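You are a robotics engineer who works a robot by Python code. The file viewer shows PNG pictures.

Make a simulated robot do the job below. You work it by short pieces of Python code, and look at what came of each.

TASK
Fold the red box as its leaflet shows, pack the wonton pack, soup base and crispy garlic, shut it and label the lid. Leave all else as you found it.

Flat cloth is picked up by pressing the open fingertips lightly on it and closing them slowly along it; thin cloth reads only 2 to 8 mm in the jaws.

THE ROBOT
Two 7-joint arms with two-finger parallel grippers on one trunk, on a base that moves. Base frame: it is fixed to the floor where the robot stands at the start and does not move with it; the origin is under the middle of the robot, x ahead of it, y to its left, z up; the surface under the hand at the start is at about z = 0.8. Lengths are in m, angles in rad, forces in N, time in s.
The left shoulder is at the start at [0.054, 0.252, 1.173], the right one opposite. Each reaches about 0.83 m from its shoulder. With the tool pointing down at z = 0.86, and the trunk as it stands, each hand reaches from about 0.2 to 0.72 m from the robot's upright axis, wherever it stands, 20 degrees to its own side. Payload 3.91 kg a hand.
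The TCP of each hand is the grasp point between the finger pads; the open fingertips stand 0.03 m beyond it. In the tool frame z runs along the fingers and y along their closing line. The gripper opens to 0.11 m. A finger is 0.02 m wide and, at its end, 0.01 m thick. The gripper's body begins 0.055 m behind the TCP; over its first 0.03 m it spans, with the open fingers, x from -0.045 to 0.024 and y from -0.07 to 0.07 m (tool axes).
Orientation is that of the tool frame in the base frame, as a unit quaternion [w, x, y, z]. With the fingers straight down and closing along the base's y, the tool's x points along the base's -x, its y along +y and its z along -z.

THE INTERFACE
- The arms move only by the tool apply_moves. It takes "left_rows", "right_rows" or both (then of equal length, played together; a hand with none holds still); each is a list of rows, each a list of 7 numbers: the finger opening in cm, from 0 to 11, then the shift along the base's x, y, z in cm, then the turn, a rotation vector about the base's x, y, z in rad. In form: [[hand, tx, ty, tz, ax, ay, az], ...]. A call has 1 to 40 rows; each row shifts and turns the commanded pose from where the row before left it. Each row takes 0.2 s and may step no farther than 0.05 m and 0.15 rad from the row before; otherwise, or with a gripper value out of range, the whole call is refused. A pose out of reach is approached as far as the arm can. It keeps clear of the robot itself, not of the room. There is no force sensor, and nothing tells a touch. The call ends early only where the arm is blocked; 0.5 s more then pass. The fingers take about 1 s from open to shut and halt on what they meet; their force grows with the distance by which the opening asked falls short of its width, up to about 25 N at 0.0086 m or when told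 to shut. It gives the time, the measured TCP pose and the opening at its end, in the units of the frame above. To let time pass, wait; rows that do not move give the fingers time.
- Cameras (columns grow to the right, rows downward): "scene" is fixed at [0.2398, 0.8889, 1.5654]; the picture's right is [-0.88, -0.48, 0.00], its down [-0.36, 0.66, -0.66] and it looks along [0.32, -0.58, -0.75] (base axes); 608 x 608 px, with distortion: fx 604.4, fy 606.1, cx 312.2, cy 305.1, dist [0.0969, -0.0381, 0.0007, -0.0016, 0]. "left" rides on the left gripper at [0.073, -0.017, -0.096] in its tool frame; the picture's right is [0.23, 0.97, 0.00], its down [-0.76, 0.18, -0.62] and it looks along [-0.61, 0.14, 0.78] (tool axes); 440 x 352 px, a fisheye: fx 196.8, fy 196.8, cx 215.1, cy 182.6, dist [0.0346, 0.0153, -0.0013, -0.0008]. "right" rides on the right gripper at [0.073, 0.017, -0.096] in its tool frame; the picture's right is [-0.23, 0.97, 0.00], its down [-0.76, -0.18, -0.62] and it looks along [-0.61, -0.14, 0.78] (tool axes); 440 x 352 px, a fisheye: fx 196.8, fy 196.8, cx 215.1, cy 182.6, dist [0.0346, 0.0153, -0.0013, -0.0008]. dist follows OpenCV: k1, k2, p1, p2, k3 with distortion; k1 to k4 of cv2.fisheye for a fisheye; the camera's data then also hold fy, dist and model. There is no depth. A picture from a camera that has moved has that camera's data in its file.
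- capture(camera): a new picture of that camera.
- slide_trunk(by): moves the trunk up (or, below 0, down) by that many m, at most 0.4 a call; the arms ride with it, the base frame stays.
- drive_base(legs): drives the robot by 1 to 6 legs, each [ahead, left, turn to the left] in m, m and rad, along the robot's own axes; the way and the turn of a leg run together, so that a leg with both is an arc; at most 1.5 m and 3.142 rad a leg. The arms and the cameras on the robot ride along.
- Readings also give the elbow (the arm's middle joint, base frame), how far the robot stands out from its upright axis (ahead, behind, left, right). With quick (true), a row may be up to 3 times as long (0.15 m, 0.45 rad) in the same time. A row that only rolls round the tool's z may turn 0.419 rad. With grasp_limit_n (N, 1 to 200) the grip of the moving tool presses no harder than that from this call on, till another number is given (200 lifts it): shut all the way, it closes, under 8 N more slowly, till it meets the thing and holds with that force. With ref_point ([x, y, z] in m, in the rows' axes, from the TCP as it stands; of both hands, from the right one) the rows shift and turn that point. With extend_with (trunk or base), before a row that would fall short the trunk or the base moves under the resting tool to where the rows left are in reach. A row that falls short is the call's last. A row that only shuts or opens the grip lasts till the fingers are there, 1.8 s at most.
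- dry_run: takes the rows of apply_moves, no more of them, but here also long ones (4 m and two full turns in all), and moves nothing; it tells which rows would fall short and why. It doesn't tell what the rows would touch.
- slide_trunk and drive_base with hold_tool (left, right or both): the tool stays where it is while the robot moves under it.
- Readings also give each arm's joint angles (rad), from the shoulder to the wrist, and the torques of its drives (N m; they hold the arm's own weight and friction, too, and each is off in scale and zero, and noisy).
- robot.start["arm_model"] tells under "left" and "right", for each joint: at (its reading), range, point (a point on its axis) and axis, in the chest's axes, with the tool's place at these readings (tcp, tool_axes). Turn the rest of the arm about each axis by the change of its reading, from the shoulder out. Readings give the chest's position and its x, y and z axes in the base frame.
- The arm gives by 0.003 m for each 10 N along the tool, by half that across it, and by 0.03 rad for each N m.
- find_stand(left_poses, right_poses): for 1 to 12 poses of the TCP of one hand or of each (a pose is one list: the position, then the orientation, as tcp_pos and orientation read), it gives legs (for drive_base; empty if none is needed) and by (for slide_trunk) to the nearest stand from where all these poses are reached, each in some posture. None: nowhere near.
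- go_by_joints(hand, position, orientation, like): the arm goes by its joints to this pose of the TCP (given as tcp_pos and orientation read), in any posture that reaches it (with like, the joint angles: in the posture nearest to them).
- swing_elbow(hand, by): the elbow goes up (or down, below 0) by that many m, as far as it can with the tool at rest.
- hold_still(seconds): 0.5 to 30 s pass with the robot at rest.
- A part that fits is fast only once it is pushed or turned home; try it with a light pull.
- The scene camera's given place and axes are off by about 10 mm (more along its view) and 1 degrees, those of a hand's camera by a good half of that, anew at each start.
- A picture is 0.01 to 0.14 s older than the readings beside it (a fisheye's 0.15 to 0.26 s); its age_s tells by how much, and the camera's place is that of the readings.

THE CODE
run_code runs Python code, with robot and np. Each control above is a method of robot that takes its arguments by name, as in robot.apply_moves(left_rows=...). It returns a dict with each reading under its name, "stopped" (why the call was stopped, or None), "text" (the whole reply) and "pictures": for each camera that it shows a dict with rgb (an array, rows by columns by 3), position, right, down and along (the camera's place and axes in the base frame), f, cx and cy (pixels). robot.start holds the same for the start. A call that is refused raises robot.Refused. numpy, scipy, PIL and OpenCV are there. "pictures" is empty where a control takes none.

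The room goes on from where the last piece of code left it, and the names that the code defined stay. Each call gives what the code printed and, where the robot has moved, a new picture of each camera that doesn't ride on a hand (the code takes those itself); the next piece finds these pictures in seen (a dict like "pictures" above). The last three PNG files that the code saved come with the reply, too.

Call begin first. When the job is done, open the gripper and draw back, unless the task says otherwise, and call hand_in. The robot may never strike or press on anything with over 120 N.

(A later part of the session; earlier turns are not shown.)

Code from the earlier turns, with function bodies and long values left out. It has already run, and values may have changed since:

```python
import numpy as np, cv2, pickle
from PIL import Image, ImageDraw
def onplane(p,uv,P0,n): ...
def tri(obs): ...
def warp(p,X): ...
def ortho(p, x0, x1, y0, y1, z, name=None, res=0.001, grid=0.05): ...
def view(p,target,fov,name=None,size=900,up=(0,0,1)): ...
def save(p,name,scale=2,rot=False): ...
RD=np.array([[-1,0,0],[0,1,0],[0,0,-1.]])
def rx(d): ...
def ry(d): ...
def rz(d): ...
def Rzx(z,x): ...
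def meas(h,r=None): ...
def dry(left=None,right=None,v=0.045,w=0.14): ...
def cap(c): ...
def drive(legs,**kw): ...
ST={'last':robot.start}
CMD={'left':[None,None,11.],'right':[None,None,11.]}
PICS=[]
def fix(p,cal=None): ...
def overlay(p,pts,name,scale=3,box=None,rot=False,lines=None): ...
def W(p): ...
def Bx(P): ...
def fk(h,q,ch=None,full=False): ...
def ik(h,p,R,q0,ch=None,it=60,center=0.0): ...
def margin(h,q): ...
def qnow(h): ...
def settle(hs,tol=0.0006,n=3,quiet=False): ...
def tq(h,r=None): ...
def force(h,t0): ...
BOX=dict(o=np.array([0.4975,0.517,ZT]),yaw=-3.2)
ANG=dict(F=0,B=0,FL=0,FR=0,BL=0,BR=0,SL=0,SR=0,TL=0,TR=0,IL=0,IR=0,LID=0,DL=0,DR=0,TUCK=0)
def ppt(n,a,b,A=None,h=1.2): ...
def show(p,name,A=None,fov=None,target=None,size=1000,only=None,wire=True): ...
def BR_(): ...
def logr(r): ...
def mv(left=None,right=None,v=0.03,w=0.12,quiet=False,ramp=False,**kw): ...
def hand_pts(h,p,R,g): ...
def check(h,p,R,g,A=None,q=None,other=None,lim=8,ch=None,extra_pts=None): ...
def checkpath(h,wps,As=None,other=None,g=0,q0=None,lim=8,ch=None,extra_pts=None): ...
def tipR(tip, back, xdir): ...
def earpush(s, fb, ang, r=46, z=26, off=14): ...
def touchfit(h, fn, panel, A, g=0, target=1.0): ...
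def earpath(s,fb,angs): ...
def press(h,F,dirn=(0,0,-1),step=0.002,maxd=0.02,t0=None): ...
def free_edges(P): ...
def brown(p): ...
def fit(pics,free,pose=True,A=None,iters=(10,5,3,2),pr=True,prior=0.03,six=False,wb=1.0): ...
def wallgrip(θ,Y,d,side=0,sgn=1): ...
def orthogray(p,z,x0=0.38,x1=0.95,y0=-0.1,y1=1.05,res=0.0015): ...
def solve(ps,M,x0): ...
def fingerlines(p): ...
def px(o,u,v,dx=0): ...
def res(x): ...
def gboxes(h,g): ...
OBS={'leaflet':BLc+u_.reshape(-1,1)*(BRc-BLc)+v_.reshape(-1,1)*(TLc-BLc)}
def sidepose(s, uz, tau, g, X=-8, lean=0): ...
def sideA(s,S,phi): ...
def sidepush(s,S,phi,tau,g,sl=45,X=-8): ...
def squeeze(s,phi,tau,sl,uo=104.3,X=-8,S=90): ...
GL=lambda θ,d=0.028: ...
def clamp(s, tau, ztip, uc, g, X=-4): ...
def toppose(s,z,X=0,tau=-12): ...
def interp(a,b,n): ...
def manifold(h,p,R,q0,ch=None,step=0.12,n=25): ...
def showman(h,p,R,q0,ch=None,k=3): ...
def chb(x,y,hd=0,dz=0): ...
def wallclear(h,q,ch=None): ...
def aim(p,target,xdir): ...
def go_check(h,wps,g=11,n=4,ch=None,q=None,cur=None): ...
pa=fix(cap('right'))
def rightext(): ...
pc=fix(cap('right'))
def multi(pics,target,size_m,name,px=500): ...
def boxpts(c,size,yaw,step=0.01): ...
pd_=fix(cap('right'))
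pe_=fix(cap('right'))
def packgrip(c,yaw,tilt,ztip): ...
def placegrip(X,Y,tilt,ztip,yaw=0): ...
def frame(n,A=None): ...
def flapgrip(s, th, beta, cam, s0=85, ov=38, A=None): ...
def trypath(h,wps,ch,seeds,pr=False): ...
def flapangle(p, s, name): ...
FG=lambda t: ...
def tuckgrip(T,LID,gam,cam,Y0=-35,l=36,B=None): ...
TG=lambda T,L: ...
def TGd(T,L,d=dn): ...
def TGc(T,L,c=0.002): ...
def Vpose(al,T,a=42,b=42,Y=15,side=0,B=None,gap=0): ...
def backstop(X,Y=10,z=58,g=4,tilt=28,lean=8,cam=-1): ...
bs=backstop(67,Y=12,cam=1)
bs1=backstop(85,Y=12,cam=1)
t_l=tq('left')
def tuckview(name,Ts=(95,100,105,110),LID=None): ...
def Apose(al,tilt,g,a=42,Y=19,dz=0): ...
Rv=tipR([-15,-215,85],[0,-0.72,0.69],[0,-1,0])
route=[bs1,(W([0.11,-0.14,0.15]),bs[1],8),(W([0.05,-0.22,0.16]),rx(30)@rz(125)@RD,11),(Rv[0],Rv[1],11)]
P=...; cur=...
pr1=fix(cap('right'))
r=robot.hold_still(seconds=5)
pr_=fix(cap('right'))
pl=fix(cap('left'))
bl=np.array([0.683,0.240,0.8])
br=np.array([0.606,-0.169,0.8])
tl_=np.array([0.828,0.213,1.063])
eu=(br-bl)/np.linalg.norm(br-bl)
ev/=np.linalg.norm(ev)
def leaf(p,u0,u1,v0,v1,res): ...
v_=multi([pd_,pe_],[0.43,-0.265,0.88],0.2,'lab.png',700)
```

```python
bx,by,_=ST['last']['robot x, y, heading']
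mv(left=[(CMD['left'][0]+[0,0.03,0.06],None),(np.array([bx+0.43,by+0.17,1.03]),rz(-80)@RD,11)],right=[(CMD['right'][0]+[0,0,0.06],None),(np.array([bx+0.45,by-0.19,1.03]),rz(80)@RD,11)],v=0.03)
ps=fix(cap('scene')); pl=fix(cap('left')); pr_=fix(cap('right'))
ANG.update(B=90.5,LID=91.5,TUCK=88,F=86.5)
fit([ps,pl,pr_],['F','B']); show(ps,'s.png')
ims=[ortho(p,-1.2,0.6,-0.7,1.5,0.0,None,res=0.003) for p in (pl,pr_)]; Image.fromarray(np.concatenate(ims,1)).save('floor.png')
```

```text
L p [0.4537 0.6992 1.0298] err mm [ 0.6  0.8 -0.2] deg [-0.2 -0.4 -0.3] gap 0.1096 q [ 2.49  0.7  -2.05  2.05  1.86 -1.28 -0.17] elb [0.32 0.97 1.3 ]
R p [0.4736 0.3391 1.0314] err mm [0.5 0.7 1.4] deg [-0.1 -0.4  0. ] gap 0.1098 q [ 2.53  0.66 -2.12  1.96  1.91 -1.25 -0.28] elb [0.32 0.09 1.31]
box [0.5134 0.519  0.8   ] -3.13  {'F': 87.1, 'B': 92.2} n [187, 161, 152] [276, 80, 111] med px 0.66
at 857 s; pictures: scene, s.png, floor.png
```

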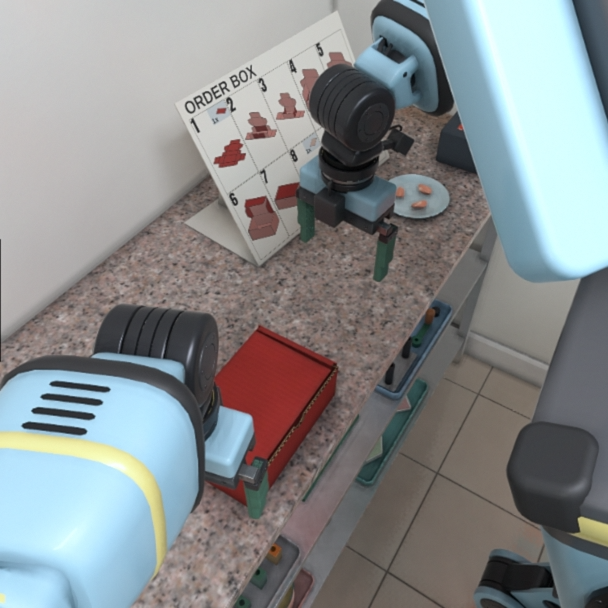

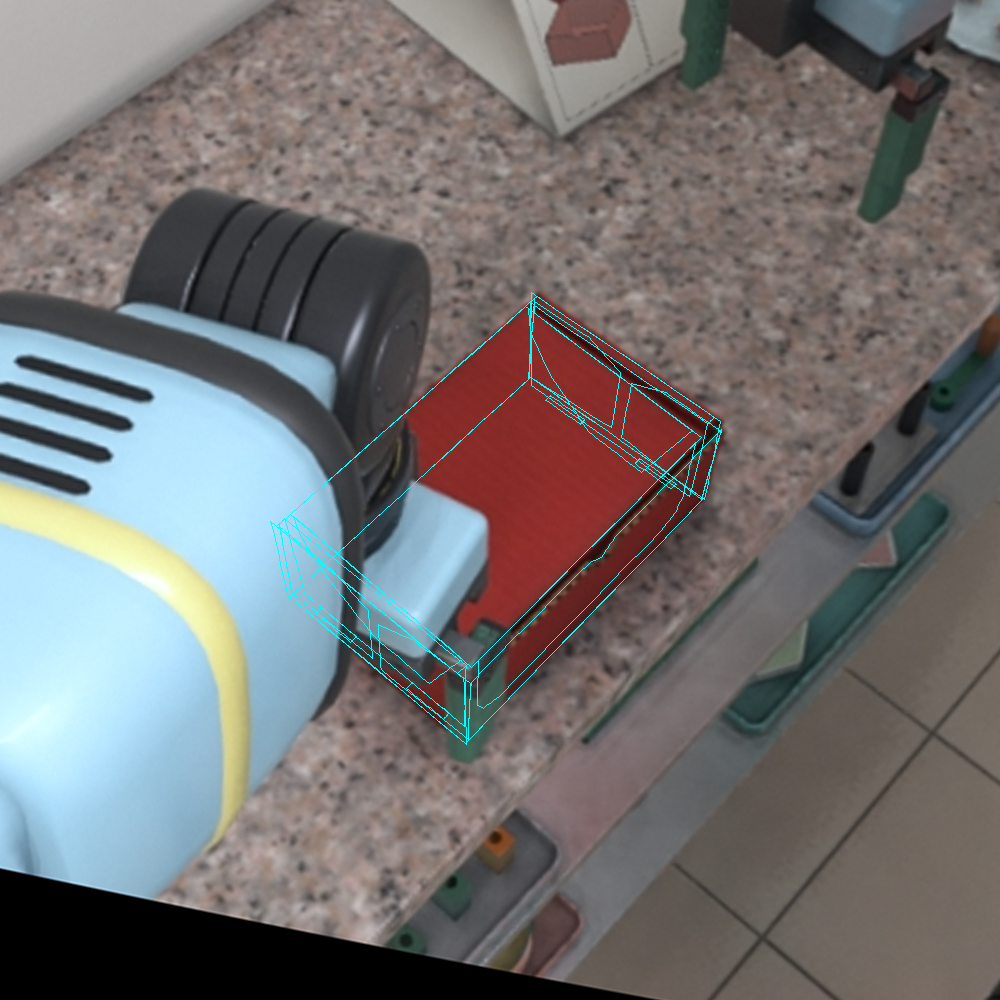

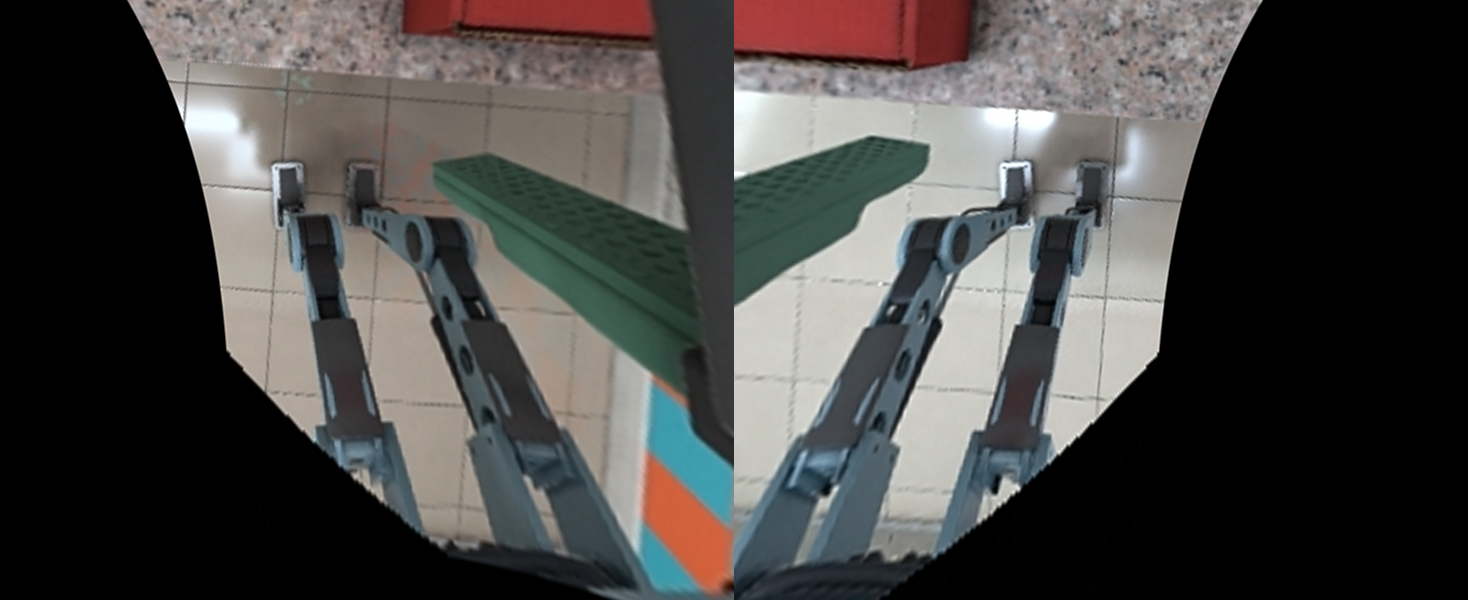

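```python
sc=[p for p in PICS if p['cam']=='scene' and 530<p['t']<532][0]; sc=fix(sc)
vsc=multi([sc],[0.43,-0.265,0.88],0.2,'lab.png',700)[0]
for a,b in [((175,295),(160,280)),((375,232),(362,210)),((340,545),(333,550))]:
    print(tri([(v_[0],a),(v_[1],b)]))
```

```text
(array([ 0.34051251, -0.2857443 ,  0.85246134]), [3.9752670784370023, 4.064492512046183])
(array([ 0.36080653, -0.21321087,  0.86636586]), [4.772743726374863, 4.904360601849764])
(array([ 0.47417305, -0.29701738,  0.86096894]), [5.5012489755098155, 5.353615283060282])
at 857 s; pictures: lab.png
```

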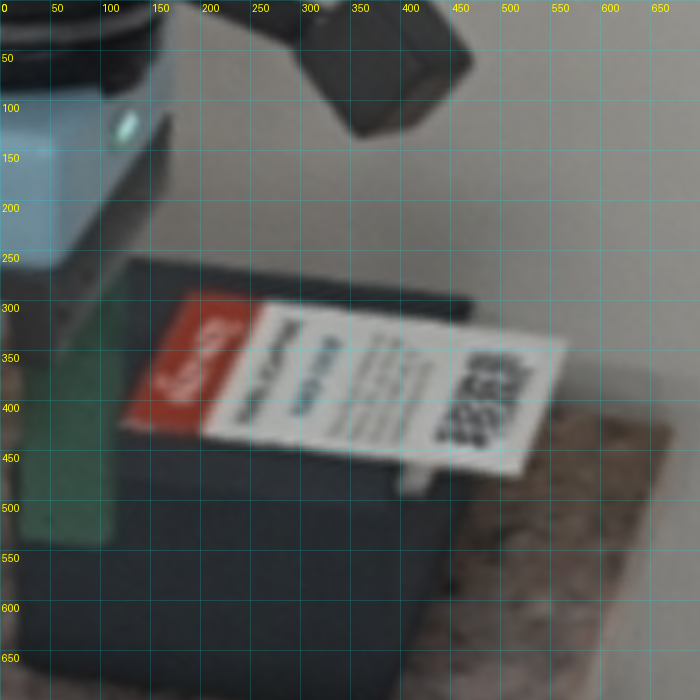

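```python
LC=[]
for a,b,c in [((175,295),(160,280),(570,341)),((375,232),(362,210),(521,477)),(None,(578,430),(120,426)),((340,545),(333,550),(190,291))]:
    o=[(v_[1],b),(vsc,c)]+([(v_[0],a)] if a else []); X,e=tri(o); LC.append(X); print(X.round(4),np.round(e,1))
LC=np.array(LC); print('len',np.linalg.norm(LC[3]-LC[0]),np.linalg.norm(LC[2]-LC[1]),'wid',np.linalg.norm(LC[1]-LC[0]),np.linalg.norm(LC[3]-LC[2]))
def labgrip(tip,yaw,pitch=0,cam=1):
    # level tool pointing along yaw, closing vertically; cam=+1 camera on the left
    z=rz(yaw)@ry(pitch)@[1,0,0]; R=Rzx(z,rz(yaw)@[0,cam,0]); return np.array(tip,float)-0.03*z,R
for cam in (1,-1):
    g=labgrip([0.385,-0.255,0.875],-3,0,cam)
    for bxy in ((-0.15,0.2),(-0.22,0.15)):
        print('cam',cam,bxy); showman('right',g[0],g[1],np.array([1.0,.7,-1.2,1.9,-1.0,-0.8,0.1 if cam<0 else 2.5]),chb(*bxy),k=4)
```

```text
[ 0.3689 -0.2944  0.8738] [9.7 7.1 3. ]
[ 0.3718 -0.2193  0.8737] [9.1 9.8 2.2]
[ 0.4864 -0.2255  0.8732] [8.9 8.3]
[ 0.4831 -0.3017  0.874 ] [9.1 4.6 3.9]
len 0.11443832712656181 0.11480627294237641 wid 0.07514849297945007 0.0763489616058073
cam 1 (-0.15, 0.2)
   [ 0.12  0.55  0.14  1.82 -0.81 -0.07  2.95] m 0.05 elbow [-0.142 -0.231  0.896]
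   [ 0.13  0.53  0.16  1.82 -0.48 -0.05  2.6 ] m 0.40 elbow [-0.142 -0.225  0.893]
   [ 0.13  0.51  0.17  1.82 -0.15 -0.04  2.26] m 0.69 elbow [-0.142 -0.221  0.89 ]
   [ 0.13  0.5   0.19  1.82  0.18 -0.05  1.91] m 0.69 elbow [-0.142 -0.217  0.888]
   [ 0.14  0.48  0.2   1.82  0.52 -0.05  1.57] m 0.69 elbow [-0.142 -0.213  0.885]
   [ 0.14  0.46  0.22  1.82  0.84 -0.07  1.22] m 0.69 elbow [-0.141 -0.206  0.882]
   [ 0.16  0.4   0.26  1.82  1.15 -0.12  0.87] m 0.69 elbow [-0.139 -0.19   0.874]
cam 1 (-0.22, 0.15)
   [ 0.42  0.14  0.3   1.7   1.01 -0.29  0.71] m 0.54 elbow [-0.13  -0.156  0.847]
   [ 0.39  0.26  0.18  1.7   0.77 -0.19  1.07] m 0.66 elbow [-0.138 -0.192  0.854]
   [ 0.38  0.32  0.12  1.7   0.47 -0.14  1.43] m 0.72 elbow [-0.141 -0.212  0.86 ]
   [ 0.37  0.37  0.08  1.7   0.15 -0.13  1.79] m 0.77 elbow [-0.143 -0.225  0.865]
   [ 0.37  0.41  0.04  1.7  -0.16 -0.13  2.14] m 0.81 elbow [-0.143 -0.237  0.87 ]
   [ 0.37  0.46 -0.    1.7  -0.48 -0.14  2.5 ] m 0.50 elbow [-0.143 -0.25   0.876]
   [ 0.37  0.52 -0.07  1.7  -0.77 -0.19  2.86] m 0.14 elbow [-0.142 -0.268  0.885]
cam -1 (-0.15, 0.2)
   [ 0.13  0.53  0.16  1.82 -0.46 -0.05 -0.56] m 0.69 elbow [-0.142 -0.225  0.892]
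   [ 0.12  0.55  0.15  1.82 -0.79 -0.06 -0.22] m 0.69 elbow [-0.142 -0.23   0.896]
   [ 0.12  0.6   0.11  1.82 -1.1  -0.11  0.14] m 0.69 elbow [-0.142 -0.243  0.904]
   [ 0.11  0.75 -0.02  1.82 -1.31 -0.26  0.46] m 0.69 elbow [-0.136 -0.279  0.933]
   [ 0.16  0.99 -0.27  1.82 -1.29 -0.52  0.65] m 0.69 elbow [-0.111 -0.327  0.985]
   [ 0.34  1.17 -0.59  1.82 -1.23 -0.72  0.76] m 0.69 elbow [-0.078 -0.353  1.029]
   [ 0.6   1.27 -0.95  1.82 -1.18 -0.85  0.83] m 0.69 elbow [-0.053 -0.363  1.058]
   [ 0.89  1.31 -1.31  1.82 -1.15 -0.94  0.88] m 0.69 elbow [-0.033 -0.366  1.077]
   [ 1.2   1.31 -1.67  1.82 -1.11 -1.02  0.92] m 0.69 elbow [-0.015 -0.367  1.093]
   [ 1.5   1.29 -2.03  1.82 -1.07 -1.09  0.97] m 0.54 elbow [ 0.005 -0.365  1.109]
   [ 1.78  1.22 -2.39  1.82 -1.02 -1.19  1.03] m 0.18 elbow [ 0.032 -0.359  1.128]
cam -1 (-0.22, 0.15)
   [ 0.37  0.39  0.06  1.7   0.   -0.12 -1.18] m 0.79 elbow [-0.143 -0.23   0.867]
   [ 0.37  0.43  0.02  1.7  -0.31 -0.13 -0.83] m 0.81 elbow [-0.143 -0.242  0.872]
   [ 0.37  0.49 -0.03  1.7  -0.62 -0.16 -0.47] m 0.81 elbow [-0.143 -0.257  0.879]
   [ 0.38  0.57 -0.12  1.7  -0.9  -0.23 -0.11] m 0.81 elbow [-0.141 -0.28   0.893]
   [ 0.42  0.73 -0.3   1.7  -1.07 -0.38  0.22] m 0.81 elbow [-0.13  -0.319  0.923]
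   [ 0.55  0.92 -0.59  1.7  -1.1  -0.57  0.45] m 0.81 elbow [-0.107 -0.357  0.966]
   [ 0.77  1.04 -0.94  1.7  -1.06 -0.73  0.59] m 0.81 elbow [-0.08  -0.378  1.005]
   [ 1.03  1.1  -1.3   1.7  -1.02 -0.86  0.7 ] m 0.81 elbow [-0.055 -0.387  1.037]
   [ 1.3   1.11 -1.66  1.7  -0.96 -0.97  0.79] m 0.81 elbow [-0.03  -0.388  1.065]
   [ 1.57  1.08 -2.02  1.7  -0.9  -1.08  0.88] m 0.54 elbow [-0.003 -0.383  1.093]
   [ 1.81  0.99 -2.38  1.7  -0.82 -1.21  1.  ] m 0.19 elbow [ 0.03  -0.369  1.122]
at 857 s; pictures: none, as the robot has not moved
```

```python
drive([[-0.15,-0.22,0]])
OBS['printer']=boxpts([0.458,-0.262,0.836],[0.118,0.125,0.072],-3.1); OBS['label']=boxpts([0.427,-0.260,0.874],[0.114,0.075,0.0005],-3.3,0.005)
xs,zs=np.meshgrid(np.arange(-0.4,0.9,0.02),np.arange(0.7,1.5,0.02)); OBS['rwall']=np.c_[xs.ravel(),-0.45+(0.897-xs.ravel())*0.055,zs.ravel()]
G=labgrip([0.392,-0.258,0.874],-3.3,0,-1); PRE=labgrip([0.345,-0.255,0.874],-3.3,0,-1)
route=[(np.array([0.39,0.02,1.0]),ry(-35)@rz(90)@RD),(np.array([0.41,-0.06,0.98]),labgrip([0,0,0],0,25,-1)[1]),(np.array([0.36,-0.14,0.94]),labgrip([0,0,0],-3,5,-1)[1]),(np.array([0.31,-0.22,0.90]),G[1]),PRE,G]
cur=CMD['right'][:2]; q=qnow('right')
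for wp in route:
    for p,R in interp(cur,wp,3):
        q,e_,a_=ik('right',p,R,q,None,center=0.03)
    M=manifold('right',p,R,q); print(p.round(3),q.round(1),'m %.2f'%margin('right',q).min(),round(e_,3),'elbow',fk('right',q,None,True)[2][3].round(2),'worst y',round(min(fk('right',m,None,True)[2][3][1] for m in M),3) if M else None,check('right',p,R,3,None,q,None,20,None,OBS)); cur=wp
dry(right=route)
```

```text
None [-0.1307, 0.31, -0.017] [0.523, 0.28, 0.519, 0.512]
L p [0.299  0.4761 1.0301] err mm [0. 0. 0.] deg [0. 0. 0.] gap 0.1096 q [ 2.49  0.7  -2.05  2.05  1.87 -1.28 -0.18] elb [0.17 0.75 1.29]
R p [0.315  0.1163 1.0314] err mm [0. 0. 0.] deg [0. 0. 0.] gap 0.1098 q [ 2.52  0.66 -2.12  1.96  1.92 -1.26 -0.28] elb [ 0.16 -0.13  1.31]
[0.39 0.02 1.  ] [ 2.2  1.  -1.9  2.1  1.  -1.1 -0.4] m 0.41 0.0 elbow [ 0.1  -0.22  1.21] worst y -0.225 []
[ 0.41 -0.06  0.98] [ 1.8  1.3 -1.8  2.1  0.1 -0.8 -0. ] m 0.38 0.0 elbow [ 0.02 -0.26  1.15] worst y -0.26 []
[ 0.36 -0.14  0.94] [ 1.4  1.5 -1.7  2.  -0.9 -0.9  0.7] m 0.47 0.0 elbow [-0.04 -0.27  1.13] worst y -0.272 []
[ 0.31 -0.22  0.9 ] [ 1.1  1.5 -1.7  1.8 -1.3 -1.   1.1] m 0.66 0.0 elbow [-0.06 -0.28  1.14] worst y -0.276 []
[ 0.315 -0.253  0.874] [ 1.   1.5 -1.6  1.7 -1.4 -1.   1.3] m 0.84 0.0 elbow [-0.05 -0.27  1.12] worst y -0.273 []
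[ 0.362 -0.256  0.874] [ 1.   1.4 -1.5  1.6 -1.4 -0.9  1.3] m 0.96 0.0 elbow [-0.03 -0.27  1.1 ] worst y -0.266 ['printer/tip+ 7', 'printer/tip- 18', 'label/tip+ 15', 'label/tip- 15', 'label/fin+ 17', 'label/fin- 17']
every row is in reach
at 860 s; pictures: scene
```

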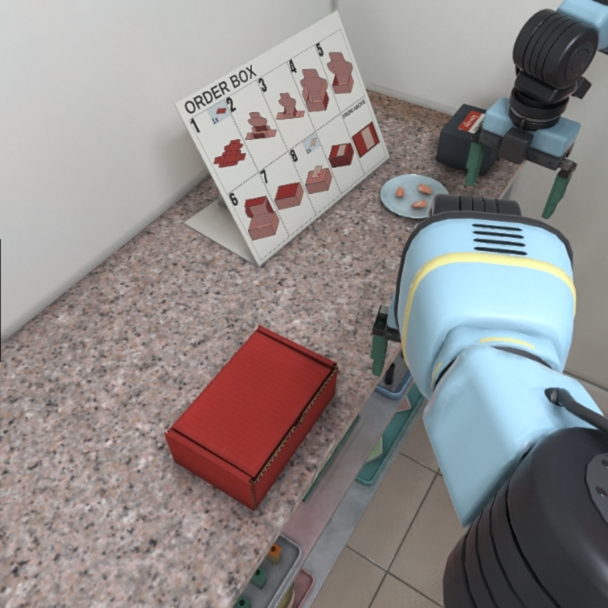

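```python
mv(right=route[:3],v=0.02,w=0.08,quiet=True); print(rightext())
VA=labgrip([0.365,-0.235,0.945],-3.3,25,-1)
mv(right=VA+(8,),v=0.02,w=0.08,quiet=True); settle('right'); la=fix(cap('right')); print(rightext())
mv(right=[(PRE[0]+[-0.01,0,0.02],PRE[1],5),PRE],v=0.015,w=0.08,quiet=True); settle('right'); lb=fix(cap('right')); print(rightext())
sc=fix(cap('scene'))
vl=multi([la,lb],[0.41,-0.26,0.865],0.17,'lab.png',750)
ortho(la,0.34,0.52,-0.34,-0.18,0.874,'o1.png',res=0.0002,grid=0.02); ortho(sc,0.34,0.52,-0.34,-0.18,0.874,'o2.png',res=0.0002,grid=0.02)
```

```text
-0.338
R p [ 0.3386 -0.2332  0.957 ] err mm [ 0.7  0.2 -0.7] deg [ 0.1 -0.2  0.2] gap 0.0798 q [ 1.73  1.71 -1.78  1.99 -0.07 -0.32  0.05] elb [-0.11 -0.28  1.17]
-0.337
R p [ 0.3146 -0.2533  0.8741] err mm [-0.4 -0.   0.1] deg [0.2 0.1 0.1] gap 0.0499 q [ 1.73  1.45 -2.35  1.69 -1.32 -1.05  1.32] elb [-0.03 -0.27  1.14]
-0.34
at 870 s; pictures: scene, lab.png, o1.png, o2.png
```

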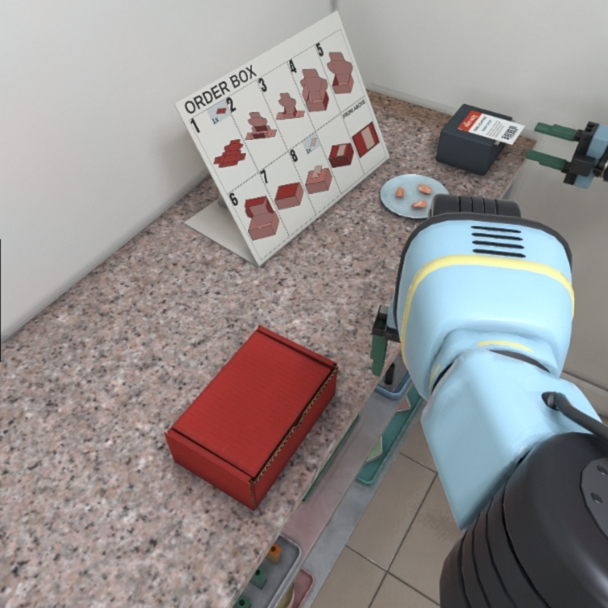

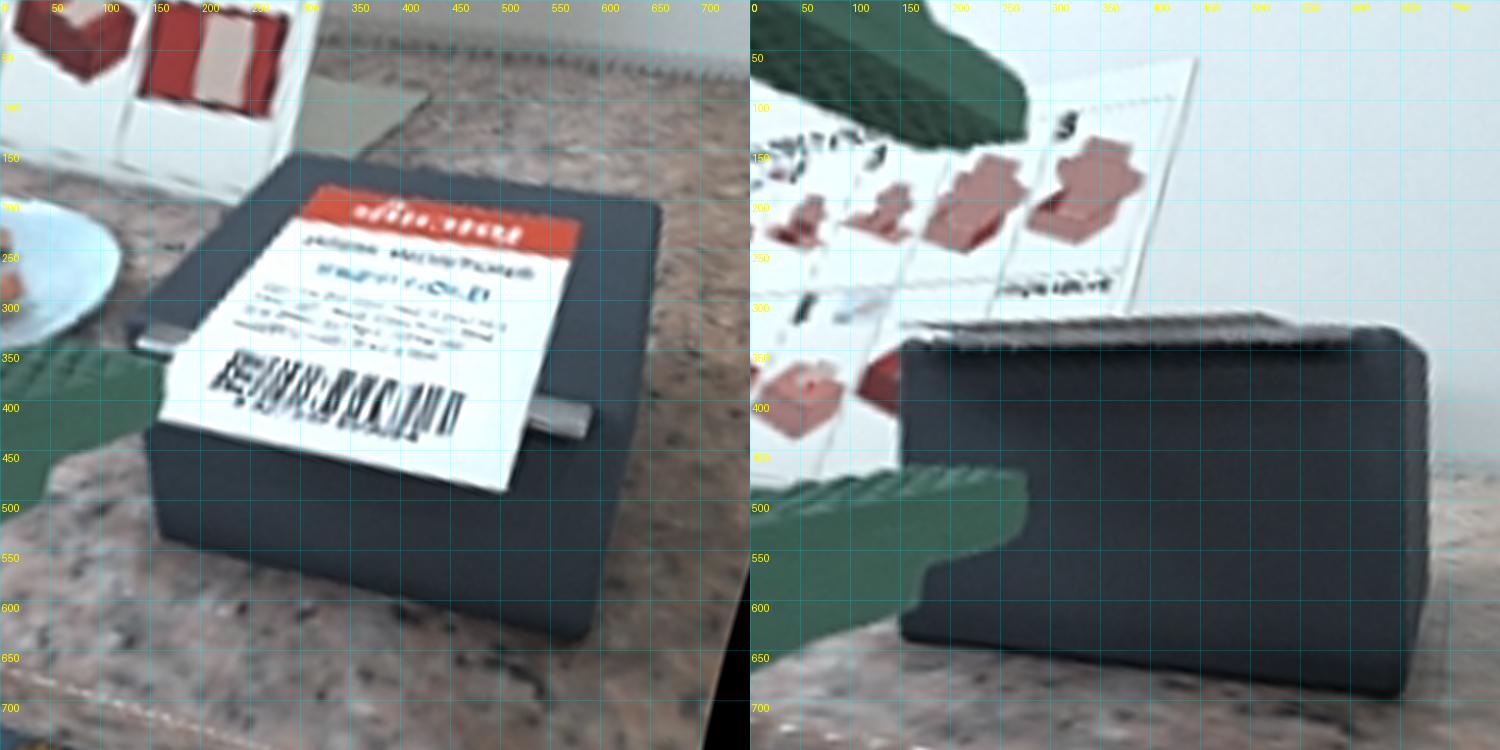

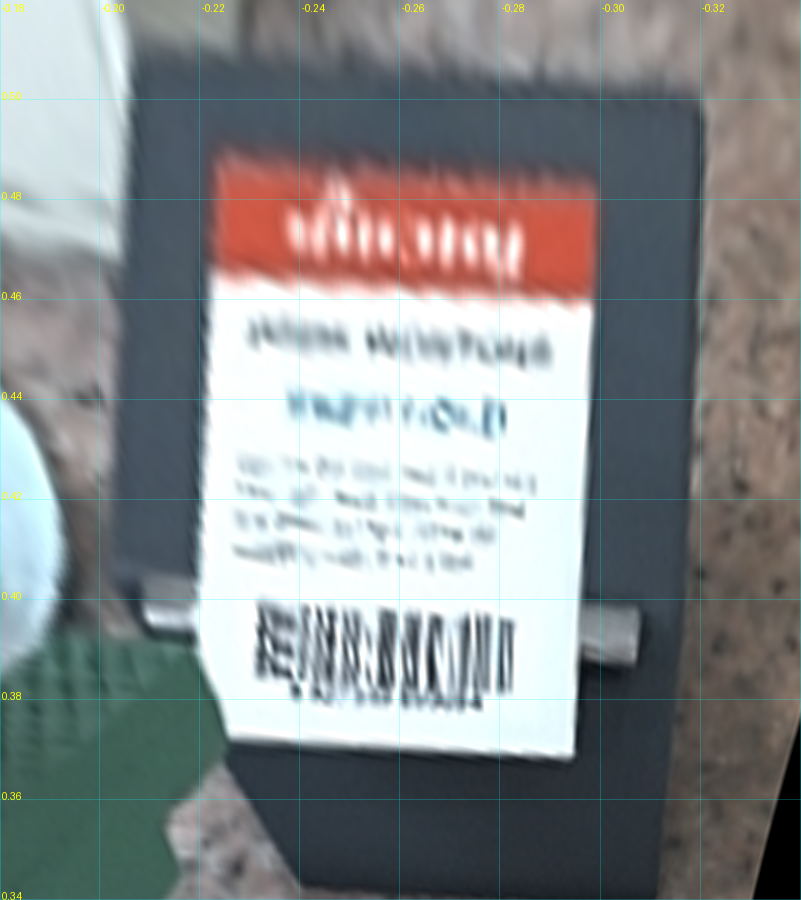

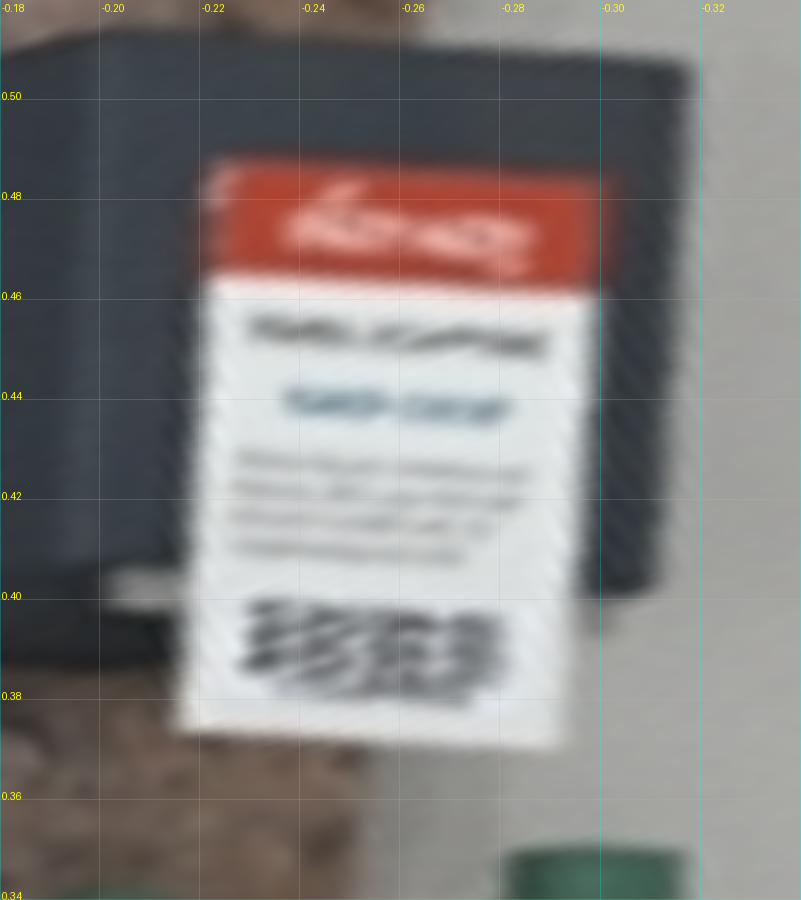

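```python
for a,b in (((505,492),(510,313)),((162,418),(150,325))): print(tri([(vl[0],a),(vl[1],b)]))
print('bar',tri([(vl[0],(585,437)),(vl[1],(600,342))]))
for uv in ((510,313),(330,319),(150,325)): print(onplane(vl[1],uv,[0.3705,-0.2565,0.874],rz(-3.3)@[1,0,0]).round(4))
G=labgrip([0.386,-0.2575,0.874],-3.3,0,-1)
mv(right=(G[0]-[0.012,0,0],G[1],2.0),v=0.01,quiet=True); settle('right')
lc=fix(cap('right')); v=view(lc,[0.378,-0.2575,0.874],35,size=900)
tipP=lambda s_,x:CMD['right'][0]+CMD['right'][1]@np.array([x,s_*0.01,0.03])
overlay(v,None,'r.png',1,lines=[np.array([[0.3725,-0.2185,0.874],[0.3685,-0.2945,0.874]]),np.array([tipP(1,-0.01),tipP(1,0.01)]),np.array([tipP(-1,-0.01),tipP(-1,0.01)])])
for uv in (): pass
```

```text
(array([ 0.36781231, -0.29619318,  0.87492107]), [8.55100660833001, 8.919885733245852])
(array([ 0.37173336, -0.22630449,  0.87468269]), [3.1972657014139347, 3.169382967672075])
bar (array([ 0.39221379, -0.3091285 ,  0.8708171 ]), [8.799765695266586, 9.129137333879472])
[ 0.3681 -0.2976  0.8751]
[ 0.37   -0.2643  0.8749]
[ 0.3723 -0.2252  0.8747]
R p [ 0.3447 -0.2573  0.8733] err mm [ 0.7 -1.5 -0.7] deg [-0.2 -0.1  0.2] gap 0.0202 q [ 1.64  1.39 -2.22  1.6  -1.31 -1.01  1.34] elb [-0.01 -0.27  1.13]
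at 873 s; pictures: scene, r.png
```

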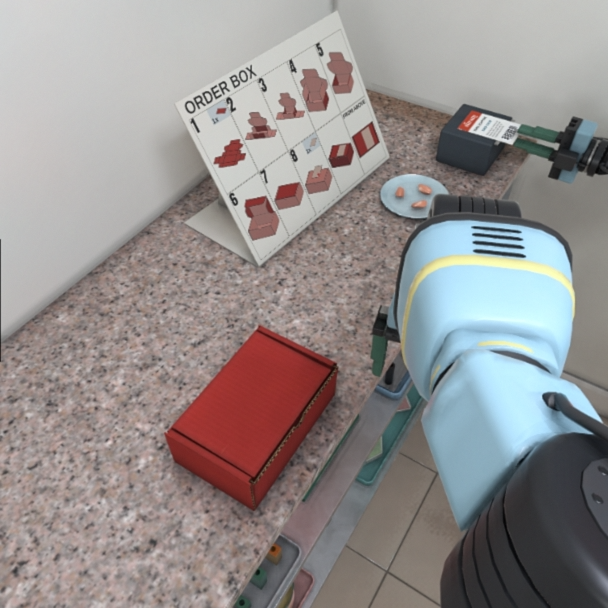

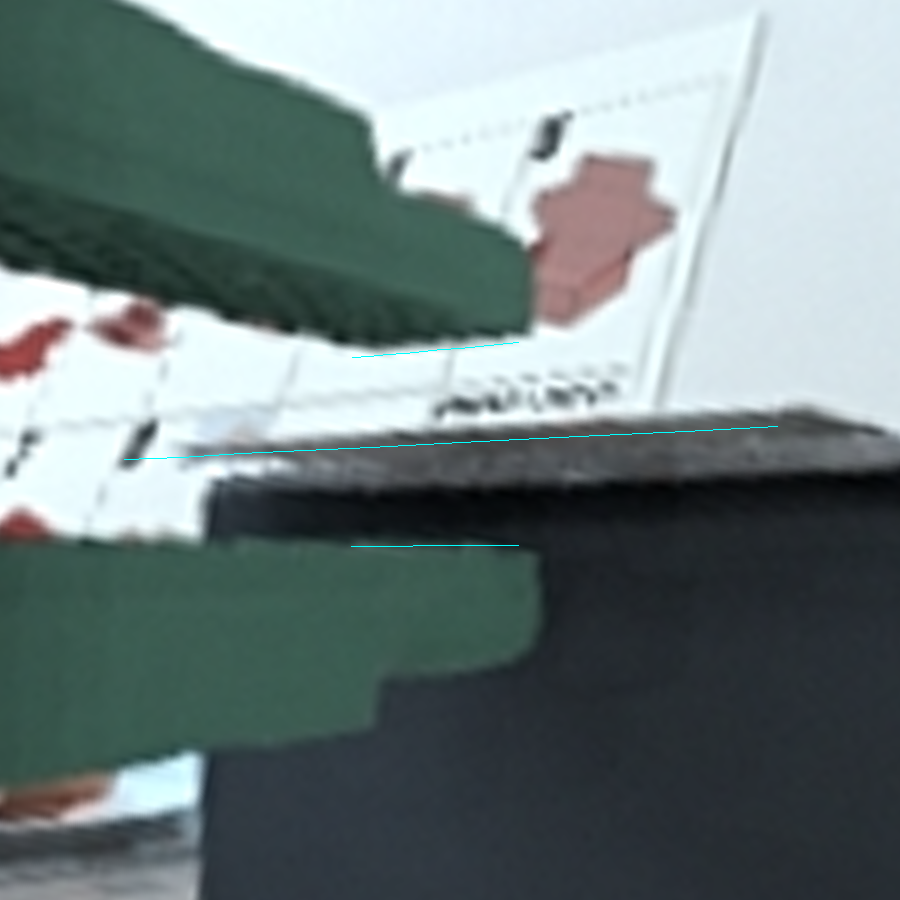

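```python
G=labgrip([0.3845,-0.2580,0.8748],-3.3,0,-1)
mv(right=(G[0],G[1],1.2),v=0.005,quiet=True); settle('right',tol=0.0004)
t_r=tq('right')
mv(right=(None,None,0,1),grasp_limit_n=200); mv(right=(None,None,0,3)); print(force('right',t_r).round(1))
GM=meas('right')
ld=fix(cap('right')); view(ld,[0.41,-0.26,0.874],60,'r0.png')
for k in range(1,4):
    mv(right=(G[0]+[-0.001*k,0,0.002*k],None),quiet=True); print(k,force('right',t_r).round(1),((meas('right')[0]-CMD['right'][0])*1000).round(1))
le=fix(cap('right')); view(le,[0.41,-0.26,0.874],60,'r.png'); sc=fix(cap('scene')); multi([sc],[0.43,-0.265,0.87],0.2,'s.png',800)
```

```text
R p [ 0.3554 -0.2559  0.8752] err mm [0.9 0.4 0.4] deg [-0.2 -0.1  0.3] gap 0.0122 q [ 1.65  1.37 -2.2   1.58 -1.3  -0.99  1.34] elb [-0.01 -0.27  1.13]
R p [ 0.3537 -0.2579  0.876 ] err mm [-0.8 -1.6  1.2] deg [-0.1 -0.1 -0.4] gap 0.0000 q [ 1.65  1.37 -2.2   1.59 -1.28 -1.    1.33] elb [-0.01 -0.27  1.13]
R p [ 0.3537 -0.2579  0.8759] err mm [-0.8 -1.6  1.1] deg [-0.1 -0.1 -0.4] gap 0.0000 q [ 1.65  1.37 -2.2   1.59 -1.28 -1.    1.33] elb [-0.01 -0.27  1.13]
[-1.2  0.4  0.9]
1 [ 1.7 -0.4 -1.3] [-0.4  0.4 -0.3]
2 [ 0.7 -0.7 -1.6] [-1.2 -1.4 -0.1]
3 [ 0.7 -0.7 -0.9] [-0.6 -1.2  0.4]
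at 878 s; pictures: scene, r0.png, r.png, s.png
```

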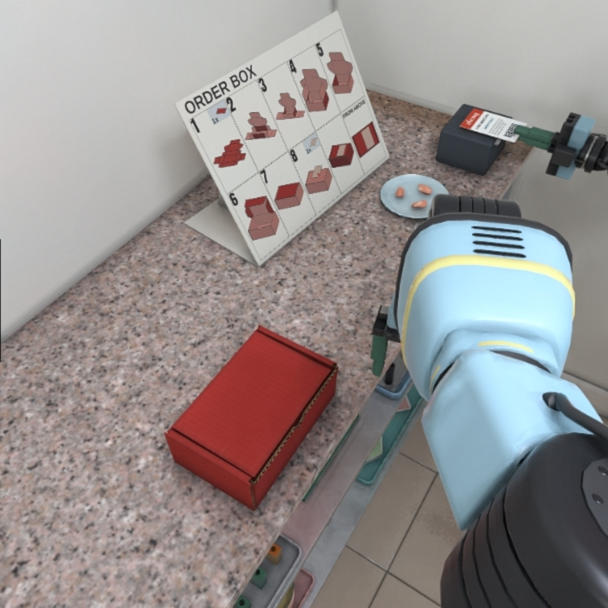

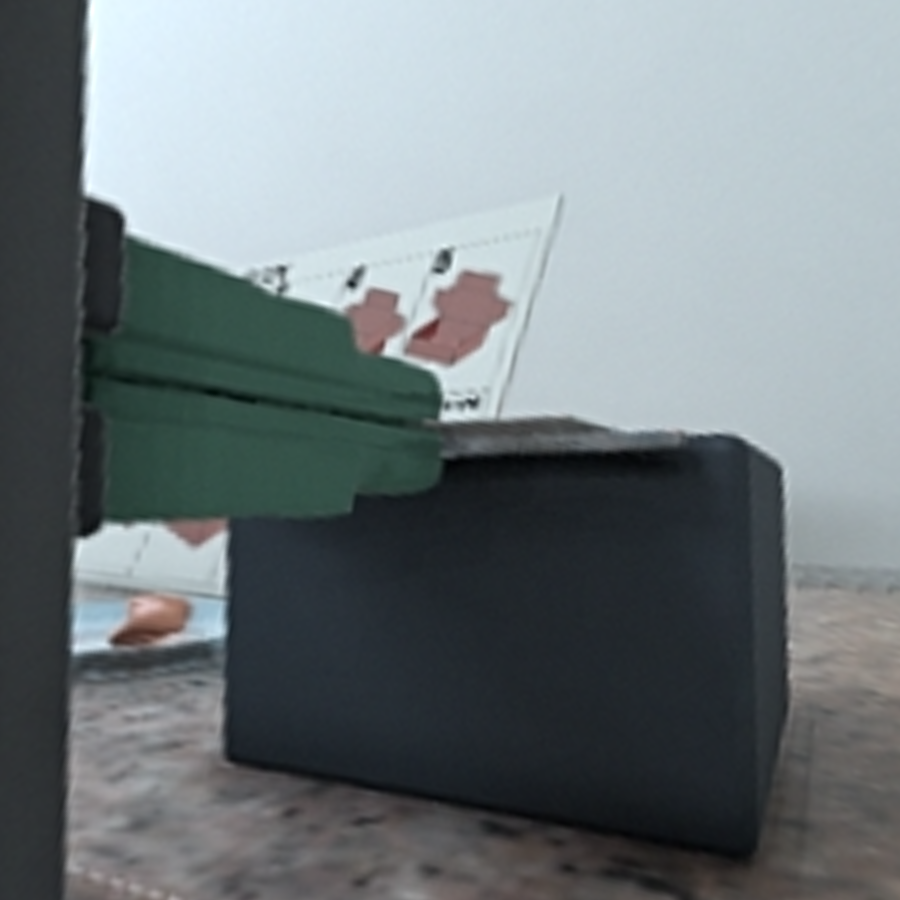

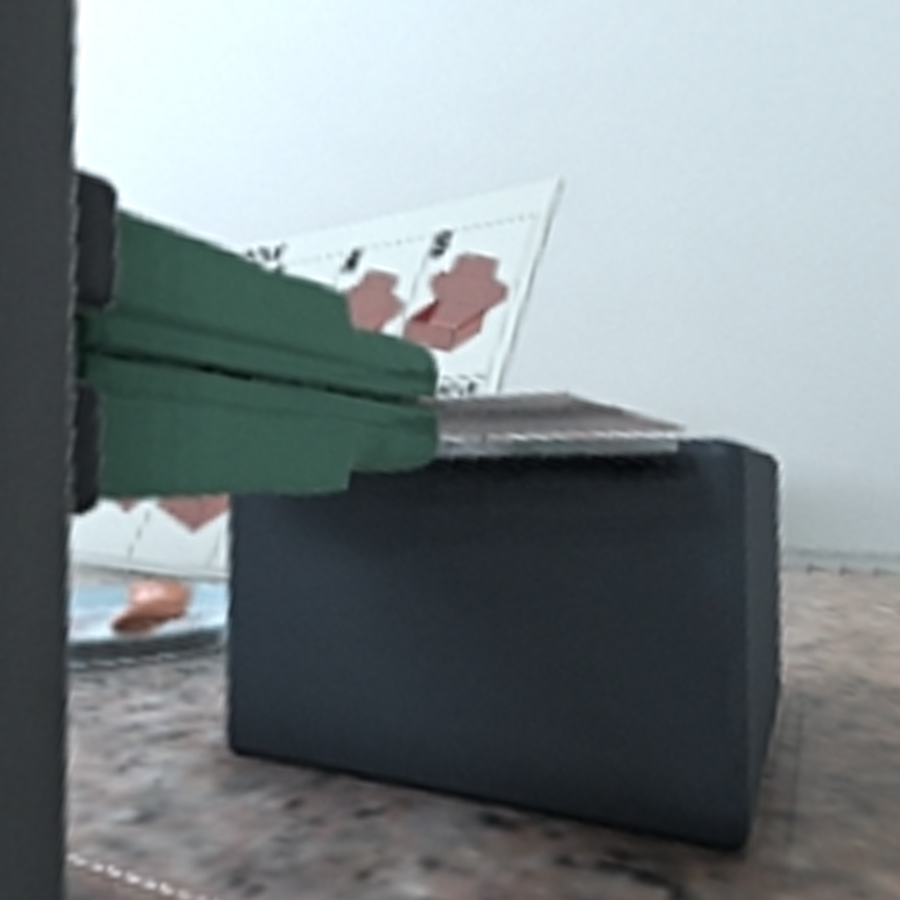

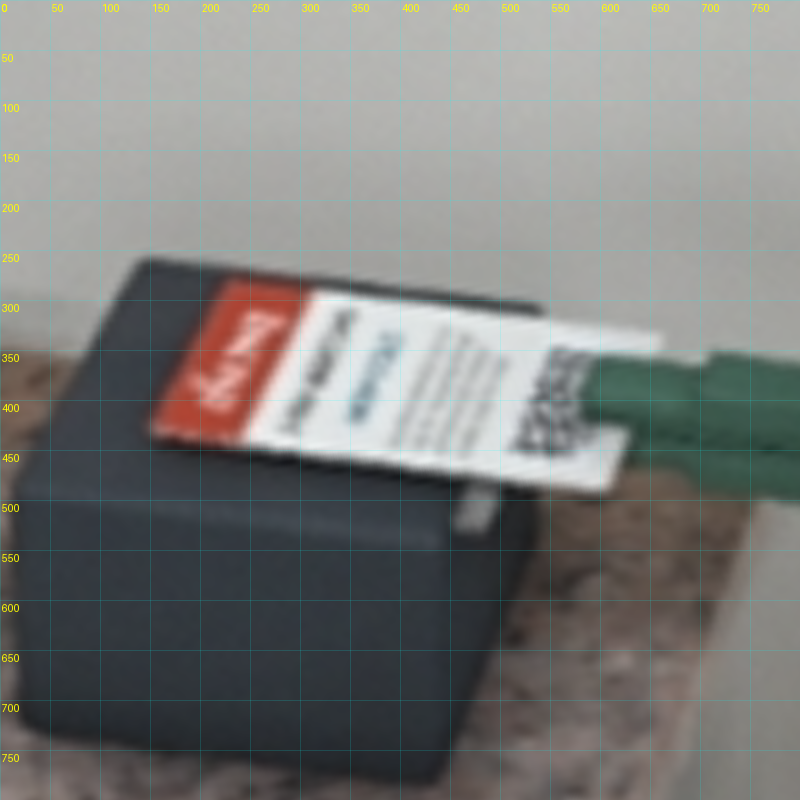

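```python
mv(right=[(G[0]+[-0.01,0.0,0.03],None),(G[0]+[-0.01,0.02,0.08],None)],v=0.012)
drive([[0.055,0.27,0]])
OBS.pop('label',None)
def labplace(X,Y,z,pitch,yaw=0): return labgrip(W(np.array([X,Y,z])/1000),BOX['yaw']+yaw,pitch,-1)
H1=labplace(-43,-20,125,6)
route=[(np.array([0.43,0.25,0.96]),labgrip([0,0,0],-3,3,-1)[1]),(H1[0]+[0,0,0.02],H1[1]),H1]
go_check('right',route,g=0); dry(right=route+[labplace(-43,-20,90,6)])
Lm=tipR([30,25,175],[0.0,0.3,0.95],[0,1,0]); go_check('left',[Lm],g=11)
print(check('left',Lm[0],Lm[1],11,None,None,('right',H1[0],H1[1],0),20))
```

```text
R p [ 0.3445 -0.2366  0.9554] err mm [-0.  -0.3  0.6] deg [-0.2  0.   0.1] gap 0.0000 q [ 1.75  1.59 -2.07  1.87 -1.23 -0.78  1.12] elb [-0.07 -0.27  1.15]
None [-0.0694, 0.5763, -0.024] [0.519, 0.28, 0.521, 0.645]
L p [0.3618 0.743  1.0306] err mm [0. 0. 0.] deg [0. 0. 0.] gap 0.1096 q [ 2.49  0.7  -2.04  2.05  1.87 -1.29 -0.17] elb [0.23 1.02 1.3 ]
R p [0.4033 0.0313 0.9552] err mm [0. 0. 0.] deg [0. 0. 0.] gap 0.0000 q [ 1.75  1.59 -2.07  1.86 -1.23 -0.78  1.13] elb [-0.01 -0.01  1.15]
[0.43 0.25 0.96] q [ 1.2  1.2 -1.5  2.2 -0.7 -1.1  0.3] m 0.30  elb [0.08 0.02 1.08] hand ymin 0.155 []
[0.44  0.503 0.948] q [ 1.   0.4 -1.2  2.  -0.7 -1.4 -0.3] m 0.49  elb [0.16 0.22 0.92] hand ymin 0.408 []
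[0.44  0.503 0.928] q [ 0.8  0.3 -1.   2.  -0.8 -1.2 -0.4] m 0.53  elb [0.11 0.25 0.88] hand ymin 0.408 []
every row is in reach
[0.545 0.551 1.004] q [ 1.9  0.1 -1.5  0.9  1.7 -1.4 -0.8] m 0.48  elb [0.32 0.82 1.17] hand ymin 0.523 []
[]
at 884 s; pictures: scene
```

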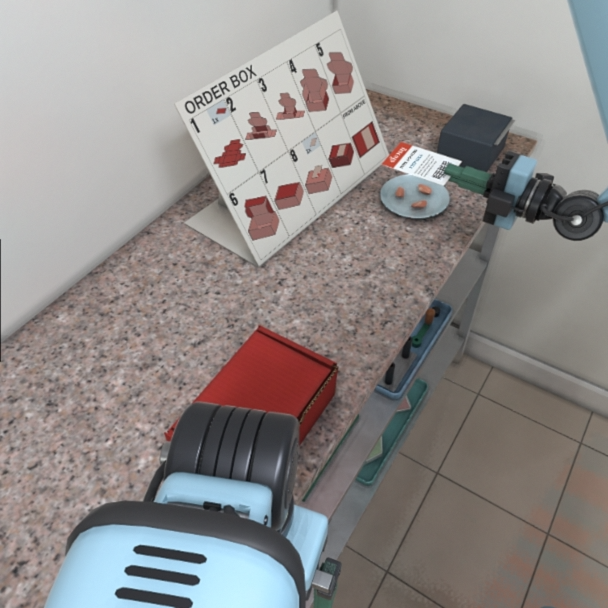

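```python
Lm=tipR([5,70,165],[0.0,0.5,0.866],[0,1,0])
print(check('left',Lm[0],Lm[1],11,None,None,('right',H1[0],H1[1],0),20))
mv(right=route[:2],v=0.02,w=0.08,quiet=True)
H2=labplace(-43,-20,108,6)
mv(right=H2,left=Lm+(11,),v=0.02,quiet=True); settle(['left','right'])
ps=fix(cap('scene')); pl=fix(cap('left')); pr_=fix(cap('right'))
def portho(p,P0,ex,ey,x0,x1,y0,y1,name,res=0.2,grid=10):
    xs=np.arange(x1,x0,-res); ys=np.arange(y1,y0,-res); Y_,X_=np.meshgrid(ys,xs)
    im=Image.fromarray(warp(p,P0+(X_[...,None]*ex+Y_[...,None]*ey)/1000)); dr=ImageDraw.Draw(im,'RGBA')
    for x in np.arange(np.ceil(x0/grid)*grid,x1,grid): v=(x1-x)/res; dr.line([(0,v),(im.width,v)],fill=(0,255,255,50)); dr.text((2,v-10),'%d'%x,fill=(255,255,0,255))
    for y in np.arange(np.ceil(y0/grid)*grid,y1,grid): u=(y1-y)/res; dr.line([(u,0),(u,im.height)],fill=(0,255,255,50)); dr.text((u+2,2),'%d'%y,fill=(255,255,0,255))
    im.save(name)
pm,Rm=meas('right'); tip=pm+0.03*Rm[:,2]
portho(pl,tip,Rm[:,2],-Rm[:,0],-30,120,-60,60,'o1.png',0.15)
portho(pl,W([0,0,0.079]),BR_()[:,0],BR_()[:,1],-90,90,-120,120,'o2.png',0.2); save(pl,'l.png',2.5)
```

```text
[]
L p [0.5239 0.6049 0.9903] err mm [ 0.9  1.3 -0.7] deg [-0.4 -0.  -0.4] gap 0.1096 q [ 2.05  0.37 -1.75  1.24  2.09 -1.08 -0.88] elb [0.31 0.92 1.19]
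R p [0.4371 0.5036 0.9115] err mm [-2.5  0.6  0.4] deg [-0.1 -0.  -0.2] gap 0.0000 q [ 1.55  0.38 -1.9   1.96 -0.42 -1.72  0.29] elb [0.26 0.22 1.03]
at 894 s; pictures: scene, o1.png, o2.png, l.png
```

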